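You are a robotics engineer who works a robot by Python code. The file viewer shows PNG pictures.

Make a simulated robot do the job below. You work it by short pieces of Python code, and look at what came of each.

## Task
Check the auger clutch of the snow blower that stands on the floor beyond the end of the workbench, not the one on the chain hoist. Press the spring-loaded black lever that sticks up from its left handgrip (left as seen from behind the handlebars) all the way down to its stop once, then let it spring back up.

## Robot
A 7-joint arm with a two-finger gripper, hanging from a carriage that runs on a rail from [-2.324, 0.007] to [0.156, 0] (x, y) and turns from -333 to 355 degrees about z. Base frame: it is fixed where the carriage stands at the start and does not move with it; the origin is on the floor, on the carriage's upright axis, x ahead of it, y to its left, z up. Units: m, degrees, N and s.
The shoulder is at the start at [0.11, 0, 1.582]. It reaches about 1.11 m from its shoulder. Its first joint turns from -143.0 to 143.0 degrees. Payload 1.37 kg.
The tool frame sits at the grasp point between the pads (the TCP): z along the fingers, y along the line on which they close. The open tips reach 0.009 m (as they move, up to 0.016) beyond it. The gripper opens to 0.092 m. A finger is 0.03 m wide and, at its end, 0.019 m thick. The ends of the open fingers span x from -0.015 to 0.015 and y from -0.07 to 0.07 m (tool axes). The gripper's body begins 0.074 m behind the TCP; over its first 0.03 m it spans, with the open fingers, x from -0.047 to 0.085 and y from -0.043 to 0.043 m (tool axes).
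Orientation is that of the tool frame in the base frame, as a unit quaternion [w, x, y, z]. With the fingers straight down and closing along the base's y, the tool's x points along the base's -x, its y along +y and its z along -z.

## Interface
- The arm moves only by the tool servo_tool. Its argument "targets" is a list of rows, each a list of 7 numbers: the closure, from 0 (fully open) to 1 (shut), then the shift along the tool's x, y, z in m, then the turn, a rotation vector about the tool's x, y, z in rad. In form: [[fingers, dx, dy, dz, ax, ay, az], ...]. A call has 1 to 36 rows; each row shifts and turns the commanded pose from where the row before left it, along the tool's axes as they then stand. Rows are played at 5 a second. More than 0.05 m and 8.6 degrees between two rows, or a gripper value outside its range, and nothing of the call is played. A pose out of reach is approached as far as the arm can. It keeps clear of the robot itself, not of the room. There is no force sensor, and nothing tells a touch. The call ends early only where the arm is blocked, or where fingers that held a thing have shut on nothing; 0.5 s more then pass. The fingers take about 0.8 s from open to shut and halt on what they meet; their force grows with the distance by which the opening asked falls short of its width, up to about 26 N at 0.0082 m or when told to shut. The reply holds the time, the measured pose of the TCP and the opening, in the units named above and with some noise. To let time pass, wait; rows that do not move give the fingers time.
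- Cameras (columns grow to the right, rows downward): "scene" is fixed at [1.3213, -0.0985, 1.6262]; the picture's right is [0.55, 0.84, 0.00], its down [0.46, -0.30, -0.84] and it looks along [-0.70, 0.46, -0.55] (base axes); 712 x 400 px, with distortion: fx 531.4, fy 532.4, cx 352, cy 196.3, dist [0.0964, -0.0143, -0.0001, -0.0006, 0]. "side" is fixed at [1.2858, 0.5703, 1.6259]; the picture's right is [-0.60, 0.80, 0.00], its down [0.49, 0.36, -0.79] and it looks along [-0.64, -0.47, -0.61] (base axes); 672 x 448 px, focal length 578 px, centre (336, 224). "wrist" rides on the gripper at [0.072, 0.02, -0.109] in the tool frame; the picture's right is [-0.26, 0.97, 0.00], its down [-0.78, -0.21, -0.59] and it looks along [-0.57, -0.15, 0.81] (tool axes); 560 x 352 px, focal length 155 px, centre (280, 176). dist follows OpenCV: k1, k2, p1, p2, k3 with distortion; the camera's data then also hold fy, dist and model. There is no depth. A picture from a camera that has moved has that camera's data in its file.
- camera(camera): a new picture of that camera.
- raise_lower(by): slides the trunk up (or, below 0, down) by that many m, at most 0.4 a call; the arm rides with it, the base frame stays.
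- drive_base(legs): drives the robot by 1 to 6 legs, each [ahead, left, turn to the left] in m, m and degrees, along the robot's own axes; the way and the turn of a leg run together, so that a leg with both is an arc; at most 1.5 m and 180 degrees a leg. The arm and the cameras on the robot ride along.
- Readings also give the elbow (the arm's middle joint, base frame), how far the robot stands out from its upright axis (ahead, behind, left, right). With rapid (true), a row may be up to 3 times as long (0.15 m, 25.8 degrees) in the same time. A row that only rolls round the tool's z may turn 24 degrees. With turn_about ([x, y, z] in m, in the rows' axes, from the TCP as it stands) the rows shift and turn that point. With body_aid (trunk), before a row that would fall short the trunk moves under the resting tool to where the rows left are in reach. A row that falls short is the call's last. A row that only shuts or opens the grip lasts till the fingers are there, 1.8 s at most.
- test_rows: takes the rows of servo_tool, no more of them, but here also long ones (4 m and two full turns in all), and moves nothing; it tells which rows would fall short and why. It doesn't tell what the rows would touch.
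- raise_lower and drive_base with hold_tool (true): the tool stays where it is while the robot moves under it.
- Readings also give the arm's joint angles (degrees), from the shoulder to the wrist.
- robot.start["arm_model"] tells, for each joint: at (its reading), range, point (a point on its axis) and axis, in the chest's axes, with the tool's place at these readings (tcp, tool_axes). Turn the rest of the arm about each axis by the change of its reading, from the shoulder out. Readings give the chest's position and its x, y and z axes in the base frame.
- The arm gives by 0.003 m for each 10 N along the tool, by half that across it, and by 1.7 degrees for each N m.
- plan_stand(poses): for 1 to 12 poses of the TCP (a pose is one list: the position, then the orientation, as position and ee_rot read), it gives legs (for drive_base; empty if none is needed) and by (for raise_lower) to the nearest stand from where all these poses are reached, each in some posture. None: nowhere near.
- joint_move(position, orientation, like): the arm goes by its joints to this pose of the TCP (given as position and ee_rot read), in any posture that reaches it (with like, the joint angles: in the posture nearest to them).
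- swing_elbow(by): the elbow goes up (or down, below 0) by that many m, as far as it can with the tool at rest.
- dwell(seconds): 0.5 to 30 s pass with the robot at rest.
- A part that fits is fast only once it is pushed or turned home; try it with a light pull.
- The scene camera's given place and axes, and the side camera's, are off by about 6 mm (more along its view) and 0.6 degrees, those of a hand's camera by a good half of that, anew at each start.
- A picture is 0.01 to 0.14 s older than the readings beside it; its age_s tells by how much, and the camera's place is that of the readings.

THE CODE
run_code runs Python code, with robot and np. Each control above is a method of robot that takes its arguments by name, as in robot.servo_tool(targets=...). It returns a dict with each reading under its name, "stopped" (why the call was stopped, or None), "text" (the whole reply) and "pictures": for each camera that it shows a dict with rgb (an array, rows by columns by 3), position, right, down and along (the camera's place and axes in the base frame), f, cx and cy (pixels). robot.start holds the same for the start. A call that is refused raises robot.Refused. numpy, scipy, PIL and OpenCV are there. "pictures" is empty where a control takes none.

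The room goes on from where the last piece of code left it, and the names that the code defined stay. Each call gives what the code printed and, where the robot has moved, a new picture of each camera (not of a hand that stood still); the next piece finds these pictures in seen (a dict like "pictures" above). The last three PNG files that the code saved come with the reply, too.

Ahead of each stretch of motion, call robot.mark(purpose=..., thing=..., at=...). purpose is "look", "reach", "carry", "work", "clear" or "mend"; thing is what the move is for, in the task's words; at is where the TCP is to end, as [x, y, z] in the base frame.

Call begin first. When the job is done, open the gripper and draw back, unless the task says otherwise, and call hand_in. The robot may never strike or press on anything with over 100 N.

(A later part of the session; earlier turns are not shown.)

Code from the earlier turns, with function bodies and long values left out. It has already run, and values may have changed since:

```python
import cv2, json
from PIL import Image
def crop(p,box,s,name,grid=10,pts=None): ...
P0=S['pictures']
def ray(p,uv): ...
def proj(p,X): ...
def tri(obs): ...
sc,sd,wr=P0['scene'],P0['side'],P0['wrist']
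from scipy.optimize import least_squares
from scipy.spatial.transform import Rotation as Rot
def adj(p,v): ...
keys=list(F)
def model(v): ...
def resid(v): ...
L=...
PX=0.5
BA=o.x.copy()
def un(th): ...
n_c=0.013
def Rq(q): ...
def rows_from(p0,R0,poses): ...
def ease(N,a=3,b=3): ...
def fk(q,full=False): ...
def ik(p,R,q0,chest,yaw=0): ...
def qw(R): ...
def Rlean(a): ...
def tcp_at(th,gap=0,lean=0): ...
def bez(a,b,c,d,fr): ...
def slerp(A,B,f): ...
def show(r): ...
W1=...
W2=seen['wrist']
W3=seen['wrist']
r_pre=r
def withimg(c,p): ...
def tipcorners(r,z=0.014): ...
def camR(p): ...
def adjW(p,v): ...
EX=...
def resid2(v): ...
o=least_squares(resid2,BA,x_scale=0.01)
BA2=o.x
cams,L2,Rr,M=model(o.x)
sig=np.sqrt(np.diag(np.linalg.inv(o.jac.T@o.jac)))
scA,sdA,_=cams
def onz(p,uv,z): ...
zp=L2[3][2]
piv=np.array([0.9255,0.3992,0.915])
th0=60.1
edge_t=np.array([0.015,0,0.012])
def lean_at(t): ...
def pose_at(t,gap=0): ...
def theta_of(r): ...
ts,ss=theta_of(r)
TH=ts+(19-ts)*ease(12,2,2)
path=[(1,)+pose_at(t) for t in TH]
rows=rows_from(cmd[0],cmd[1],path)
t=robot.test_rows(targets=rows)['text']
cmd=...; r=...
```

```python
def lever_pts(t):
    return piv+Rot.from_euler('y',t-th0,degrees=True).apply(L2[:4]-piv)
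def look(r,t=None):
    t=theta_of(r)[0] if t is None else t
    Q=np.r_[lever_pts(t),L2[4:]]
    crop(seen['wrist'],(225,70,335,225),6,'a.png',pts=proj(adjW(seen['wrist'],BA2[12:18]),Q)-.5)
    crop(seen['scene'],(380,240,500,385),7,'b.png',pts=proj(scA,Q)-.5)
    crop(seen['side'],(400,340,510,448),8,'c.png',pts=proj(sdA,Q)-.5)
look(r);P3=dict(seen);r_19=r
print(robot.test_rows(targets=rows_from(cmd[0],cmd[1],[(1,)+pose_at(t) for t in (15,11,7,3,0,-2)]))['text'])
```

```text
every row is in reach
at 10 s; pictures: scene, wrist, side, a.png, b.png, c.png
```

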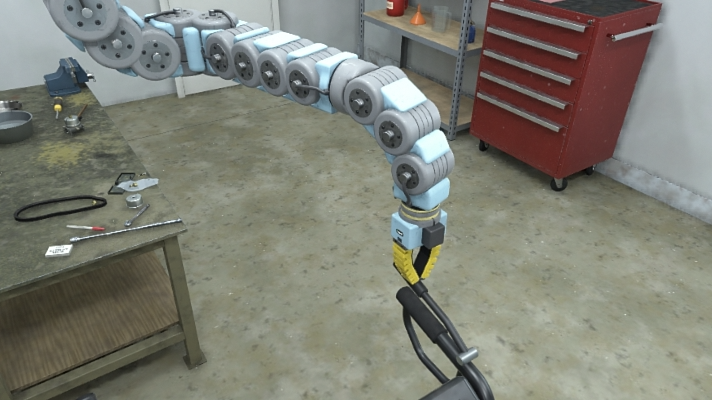

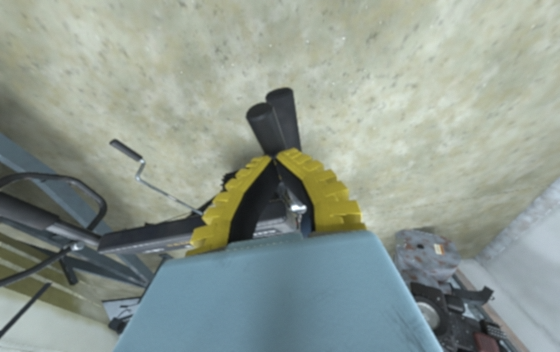

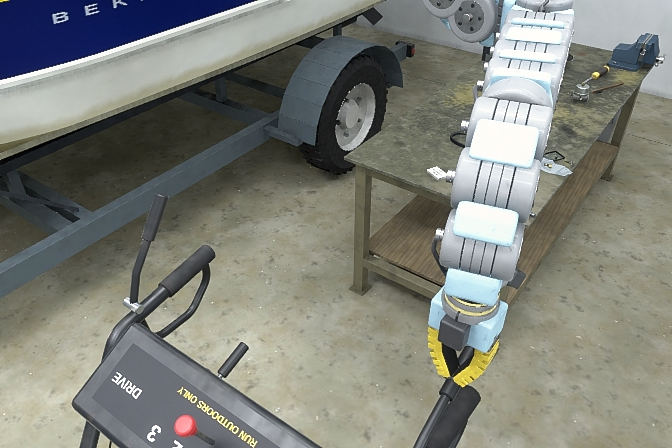

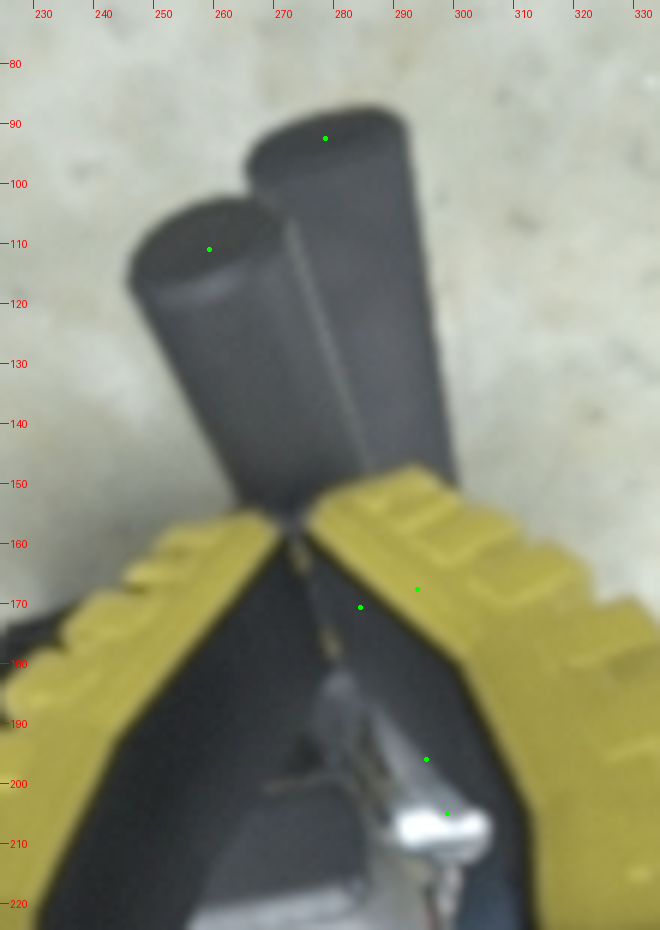

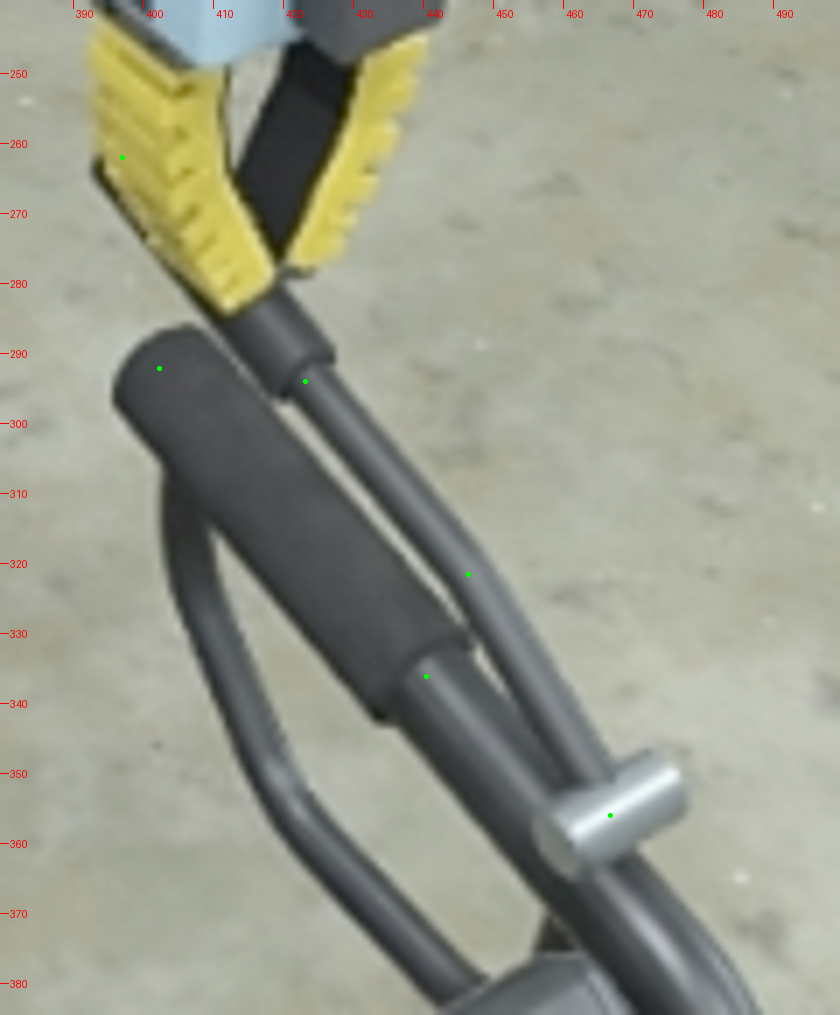

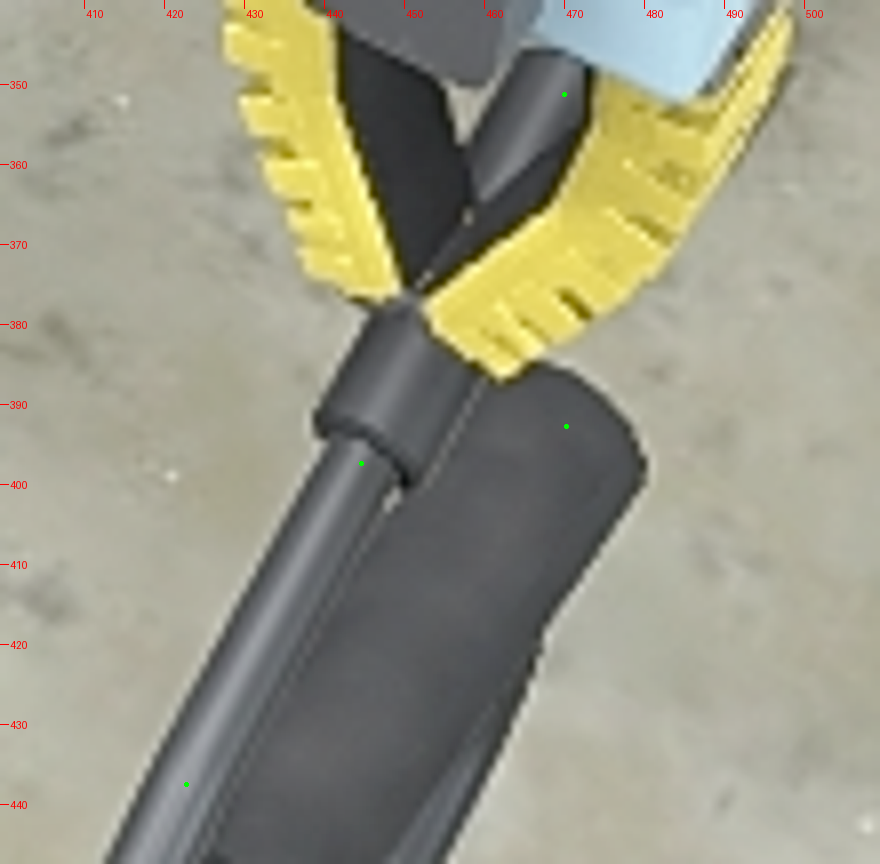

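```python
tc=19.
robot.mark(purpose="work",thing="black lever on the left handgrip of the snow blower",at=[float(a) for a in pose_at(4)[0]])
for tn in (15,11.5,8,5,2.5):
    path=[(1,)+pose_at(t) for t in ((tc+tn)/2,tn)]
    r=robot.servo_tool(targets=rows_from(cmd[0],cmd[1],path))
    cmd=path[-1][1:];tc=tn
    lag=(np.array(r['position'])-cmd[0])
    print(tn,r['position'],r['ee_rot'],lag,theta_of(r),r['stopped'],r['finger_gap'])
    if r['stopped'] or lag@un(tn)[1]>0.0055:break
show(r)
```

```text
15 [0.7804, 0.3992, 0.9905] [0.006, -0.001, 1.0, 0.0] [0.0028 0.     0.0063] (np.float64(17.2631659411772), np.float64(0.17154037778181402)) None 0.0
time_s: 10.3
position: [0.7804, 0.3992, 0.9905]
ee_rot: [0.006, -0.001, 1.0, 0.0]
finger_gap: 0.0
joint angles: [-58.5, 30.4, 35.6, -0.3, -1.4, -29.5, 15.4]
elbow: [0.5624, 0.3386, 1.299]
joints allow a turn about the tool's z of: [150.0, -190.0]
trunk travel left (down, up): [-0.303, 0.278]
robot x, y, heading: [0.1505, -0.0002, 28.1]
stands out: [0.803, 0.139, 0.234, 0.106]
chest position: [0.1521, -0.0003, 1.3885]
chest axes: [[0.8809, 0.4733, 0.0014], [-0.4733, 0.8809, -0.0001], [-0.0013, -0.0006, 1.0]]
at 10 s; pictures: scene, wrist, side
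```

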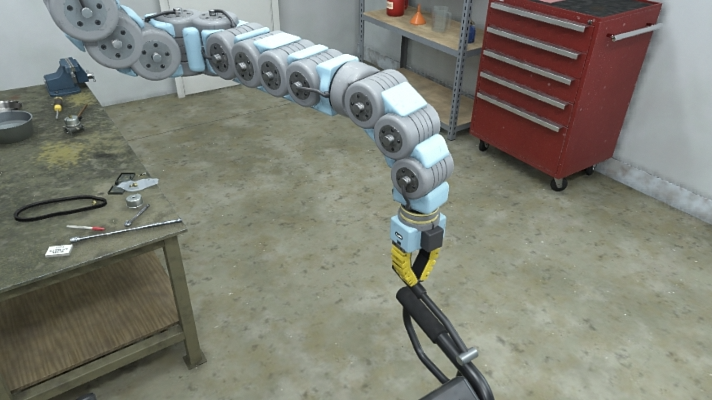

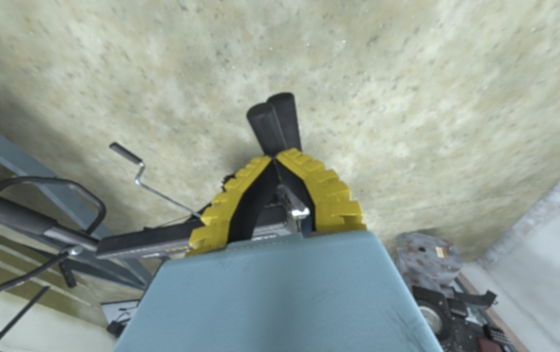

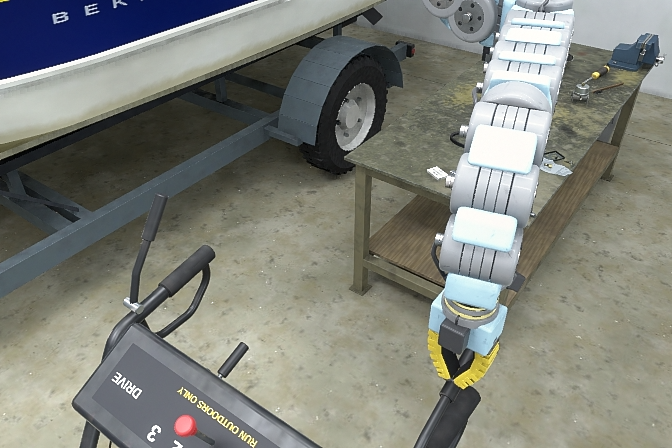

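```python
P4=dict(seen);r_15=r
c=robot.camera(camera='scene');print(c['text'])
if 'position' in c:print(np.array(c['position'])-cmd[0],theta_of(c))
look(r)
```

```text
taken
at 10 s; pictures: a.png, b.png, c.png
```

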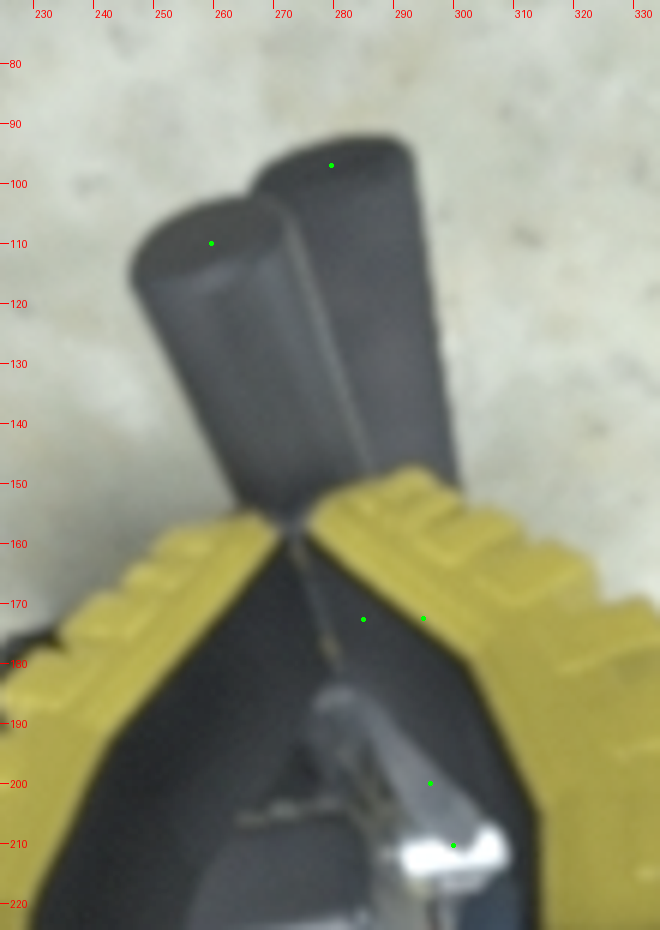

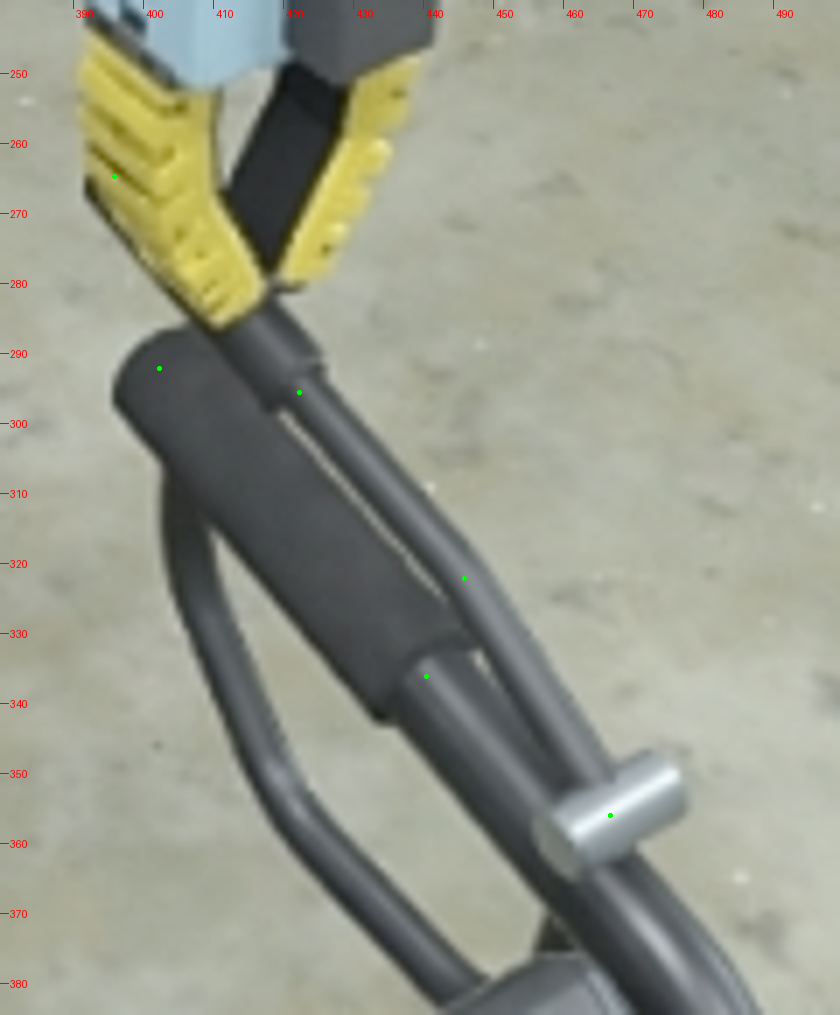

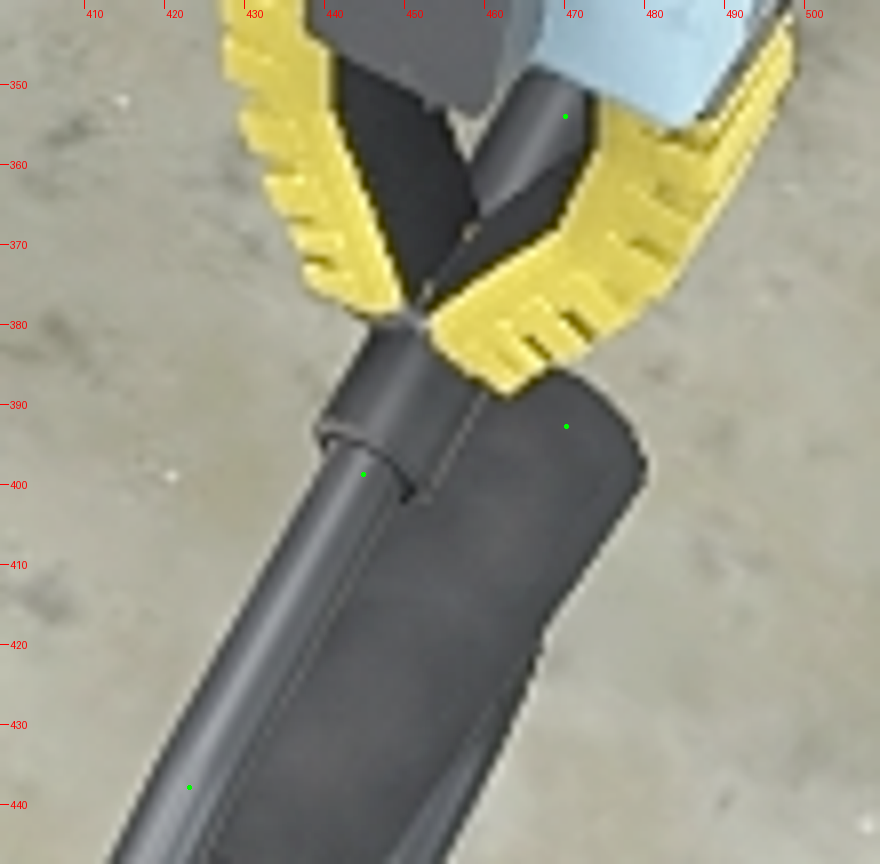

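```python
def step(tn,n=2):
    global cmd,tc,r
    prev=np.array(r['position'])
    path=[(1,)+pose_at(t) for t in np.linspace(tc,tn,n+1)[1:]]
    r=robot.servo_tool(targets=rows_from(cmd[0],cmd[1],path))
    asked=path[-1][1]-cmd[0]
    cmd=path[-1][1:];tc=tn
    moved=np.array(r['position'])-prev
    print(tn,'asked',asked,'moved',moved,'lag',np.array(r['position'])-cmd[0],theta_of(r),r['stopped'],r['ee_rot'],r['chest position'],r['chest axes'][0])
    return np.linalg.norm(asked),moved@asked/np.linalg.norm(asked)
step(12.6);show(r)
```

```text
12.6 asked [-0.0022  0.     -0.0069] moved [-0.0004 -0.0002 -0.0012] lag [ 0.0046 -0.0002  0.012 ] (np.float64(16.840713595782905), np.float64(0.17147507707076878)) None [0.006, -0.001, 1.0, 0.001] [0.1527, -0.0002, 1.3885] [0.8809, 0.4733, 0.0027]
time_s: 11.0
position: [0.78, 0.399, 0.9893]
ee_rot: [0.006, -0.001, 1.0, 0.001]
finger_gap: 0.0
joint angles: [-58.8, 30.4, 35.9, -0.5, -1.4, -29.3, 15.3]
elbow: [0.5624, 0.3382, 1.2969]
joints allow a turn about the tool's z of: [150.0, -190.0]
trunk travel left (down, up): [-0.303, 0.278]
robot x, y, heading: [0.1505, -0.0001, 28.1]
stands out: [0.803, 0.138, 0.235, 0.106]
chest position: [0.1527, -0.0002, 1.3885]
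chest axes: [[0.8809, 0.4733, 0.0027], [-0.4733, 0.8809, -0.0003], [-0.0025, -0.001, 1.0]]
at 11 s; pictures: scene, wrist, side
```

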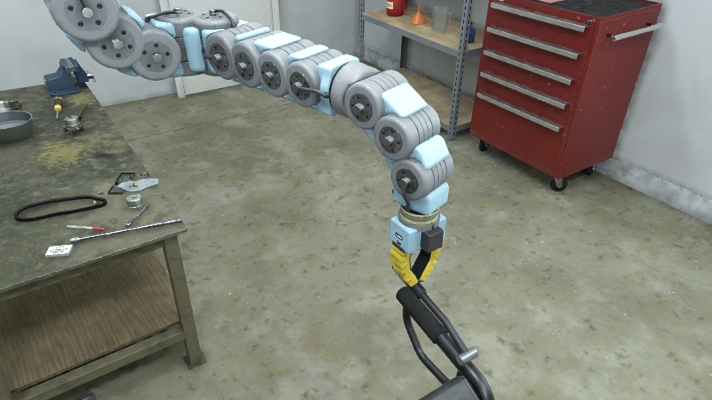

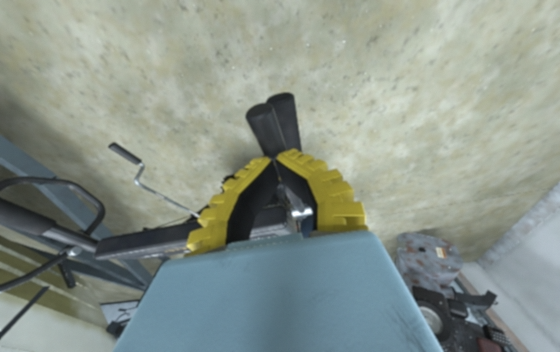

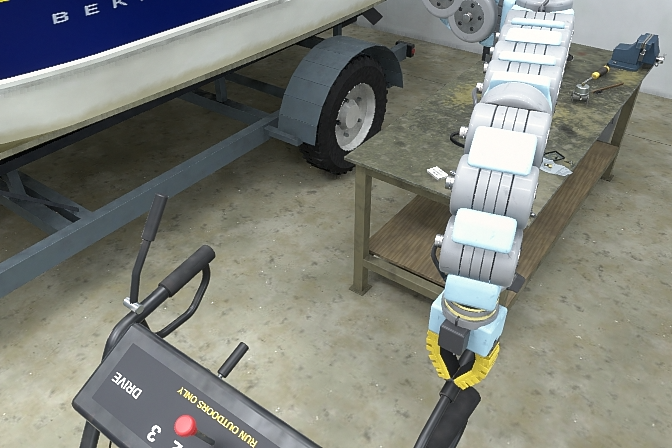

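```python
P5=dict(seen);r_12=r
def strip(cam,box,s,name):
    ims=[]
    for P in (P3,P4,P5):
        im=Image.fromarray(P[cam]['rgb'].astype(np.uint8)).crop(box);im=im.resize((im.width*s,im.height*s),Image.BICUBIC)
        ims.append((np.asarray(im)/255.)**.7)
    ims.append(np.clip(.5+2*(ims[2]-ims[1]),0,1))
    Image.fromarray((np.hstack(ims)*255).astype(np.uint8)).save(name)
strip('scene',(388,255,458,340),6,'a.png')
strip('side',(420,340,490,430),6,'b.png')
def shift(A,B,box):
    a=cv2.cvtColor(A.astype(np.uint8),cv2.COLOR_RGB2GRAY).astype(np.float32);b=cv2.cvtColor(B.astype(np.uint8),cv2.COLOR_RGB2GRAY).astype(np.float32)
    return a,b
# upper edge of the lever rod against the floor, scene camera
for nm,P in (('20deg',P3),('7mm',P4),('13mm',P5)):
    g=P['scene']['rgb'].astype(float).mean(2);xs=[]
    for v in range(297,307):
        row=g[v,420:450];thr=115
        i=np.where(row<thr)[0].max();xs.append(420+i+(thr-row[i])/(row[i+1]-row[i]) if i+1<len(row) else np.nan)
    print(nm,np.round(xs,2),np.nanmean(xs))
```

```text
20deg [430.91 431.96 432.6  433.46 434.42 435.26 436.25 436.79 437.7  438.63] 434.7967347416946
7mm [428.9  429.9  430.82 431.61 432.63 433.57 434.52 435.31 436.1  437.04] 433.04012198597957
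13mm [428.93 429.89 430.79 431.62 432.65 433.56 434.52 435.27 436.14 437.  ] 433.03692501289635
at 11 s; pictures: a.png, b.png
```

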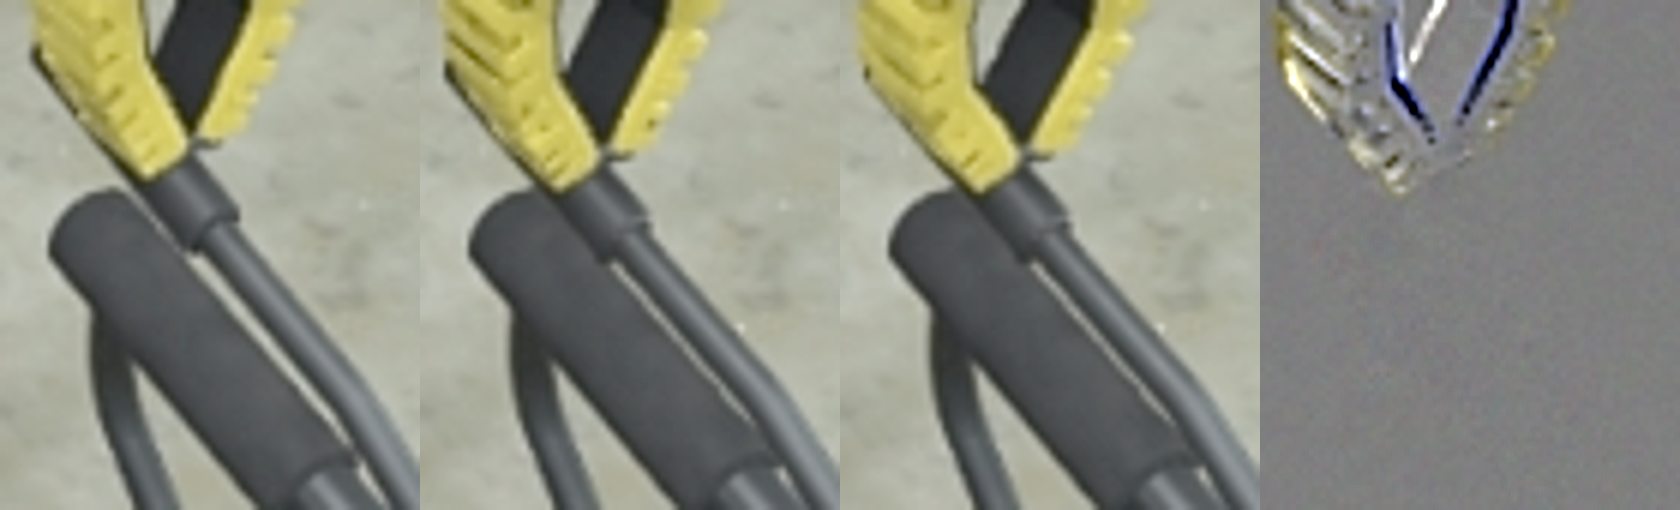

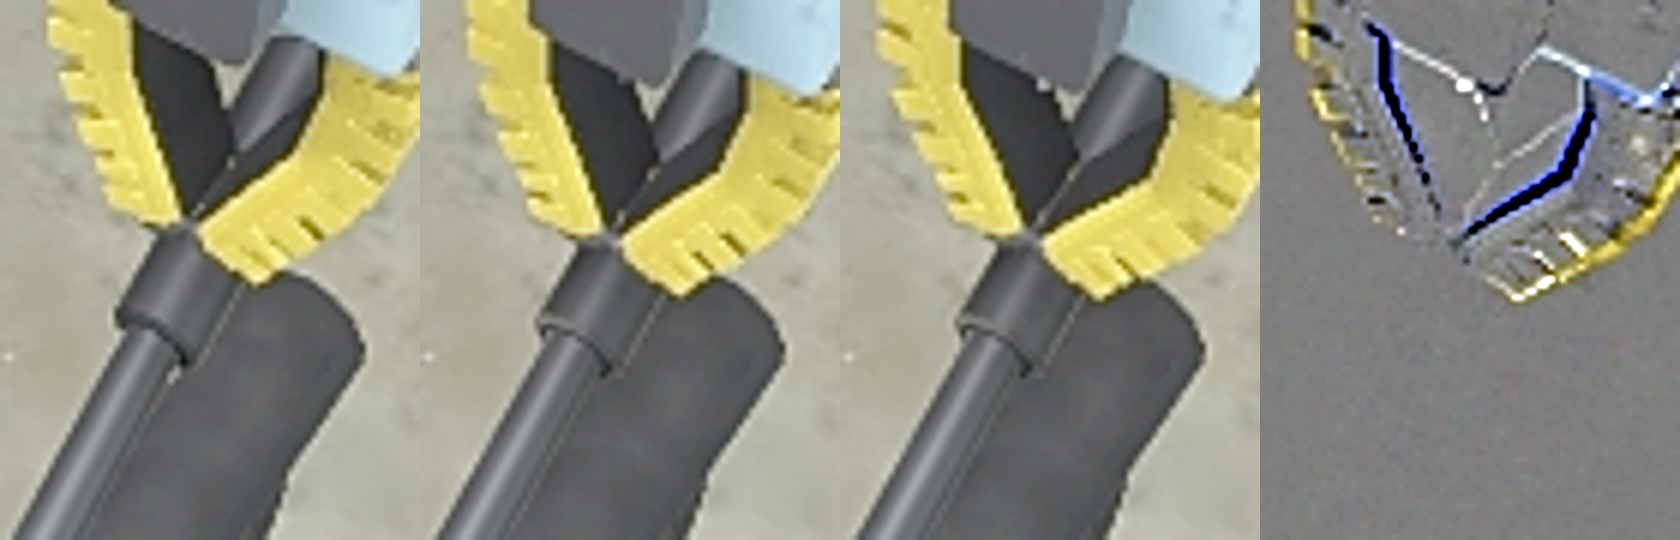

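```python
path=[(1,)+pose_at(t) for t in (15.5,20.5,27.5,35.5,44,52.5,60.5)]
a=path[-1][1];end=np.array([0.875,0.398,1.21])
PP=bez(a,a+0.03*un(60.5)[1],end-[-0.005,0,0.06],end,ease(7,0,2))
for p,g,l in zip(PP,(1,.8,.55,.3,.1,0,0),np.linspace(4,8,8)[1:]):path.append((g,p,Rlean(l)))
rows=rows_from(cmd[0],cmd[1],path)
t=robot.test_rows(targets=rows)['text'];print(t)
if 'every row' in t:
    robot.mark(purpose="clear",thing="black lever on the left handgrip of the snow blower",at=[float(x) for x in end])
    r=robot.servo_tool(targets=rows);show(r);cmd=path[-1][1:]
```

```text
every row is in reach
time_s: 14.4
position: [0.8727, 0.3975, 1.2082]
ee_rot: [0.07, -0.001, 0.998, -0.001]
finger_gap: 0.0918
joint angles: [-30.7, 33.4, 18.4, 5.9, -10.0, -38.0, 17.4]
elbow: [0.6278, 0.3314, 1.4067]
joints allow a turn about the tool's z of: [150.0, -190.0]
trunk travel left (down, up): [-0.303, 0.278]
robot x, y, heading: [0.1505, -0.0001, 28.2]
stands out: [0.872, 0.14, 0.168, 0.106]
chest position: [0.1507, -0.0015, 1.3869]
chest axes: [[0.8808, 0.4734, -0.0001], [-0.4734, 0.8808, 0.0001], [0.0001, 0.0, 1.0]]
at 14 s; pictures: scene, wrist, side
```

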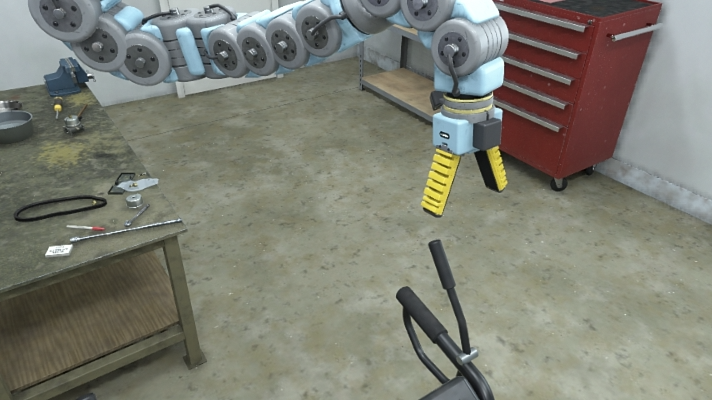

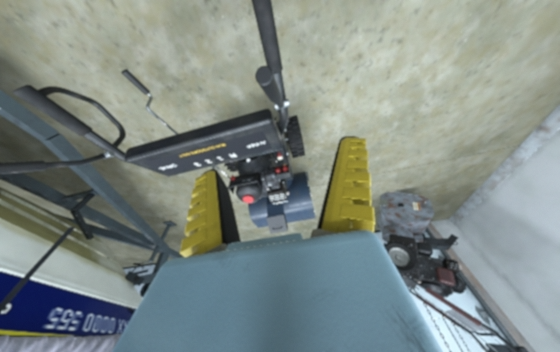

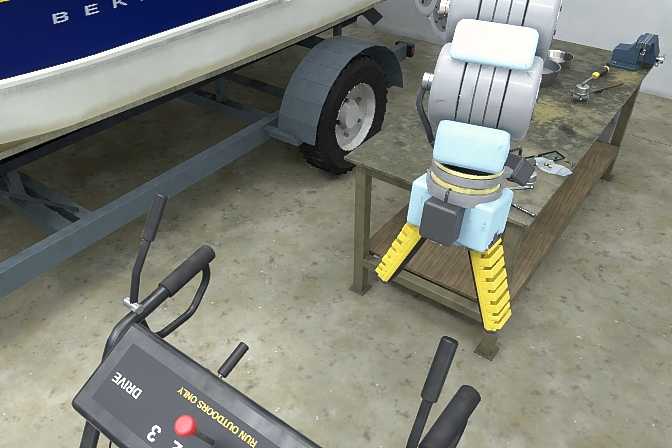

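```python
for cam,n in(('scene','a.png'),('side','b.png')):
    d=np.clip(128+2*(seen[cam]['rgb'].astype(float)-P0[cam]['rgb'].astype(float)),0,255).astype(np.uint8)
    Image.fromarray(d).save(n)
```

```text
at 14 s; pictures: a.png, b.png
```

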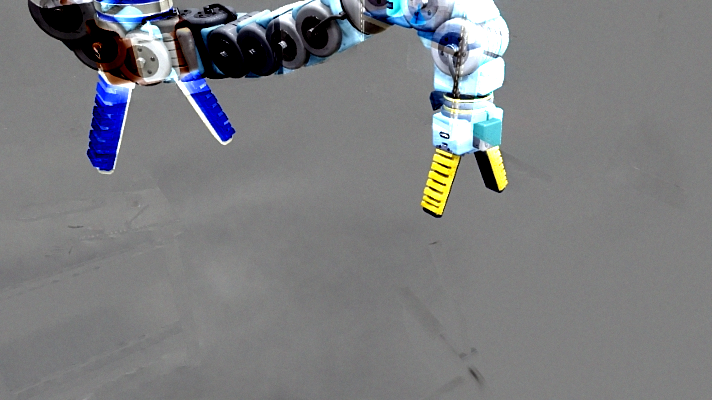

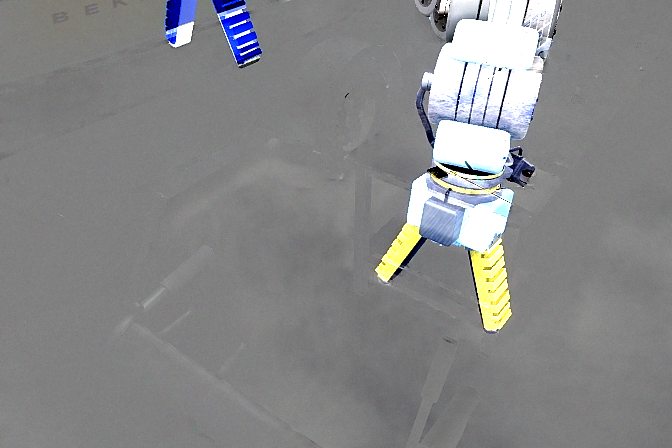

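Request:
hand_in()

```text
Handed in.
```

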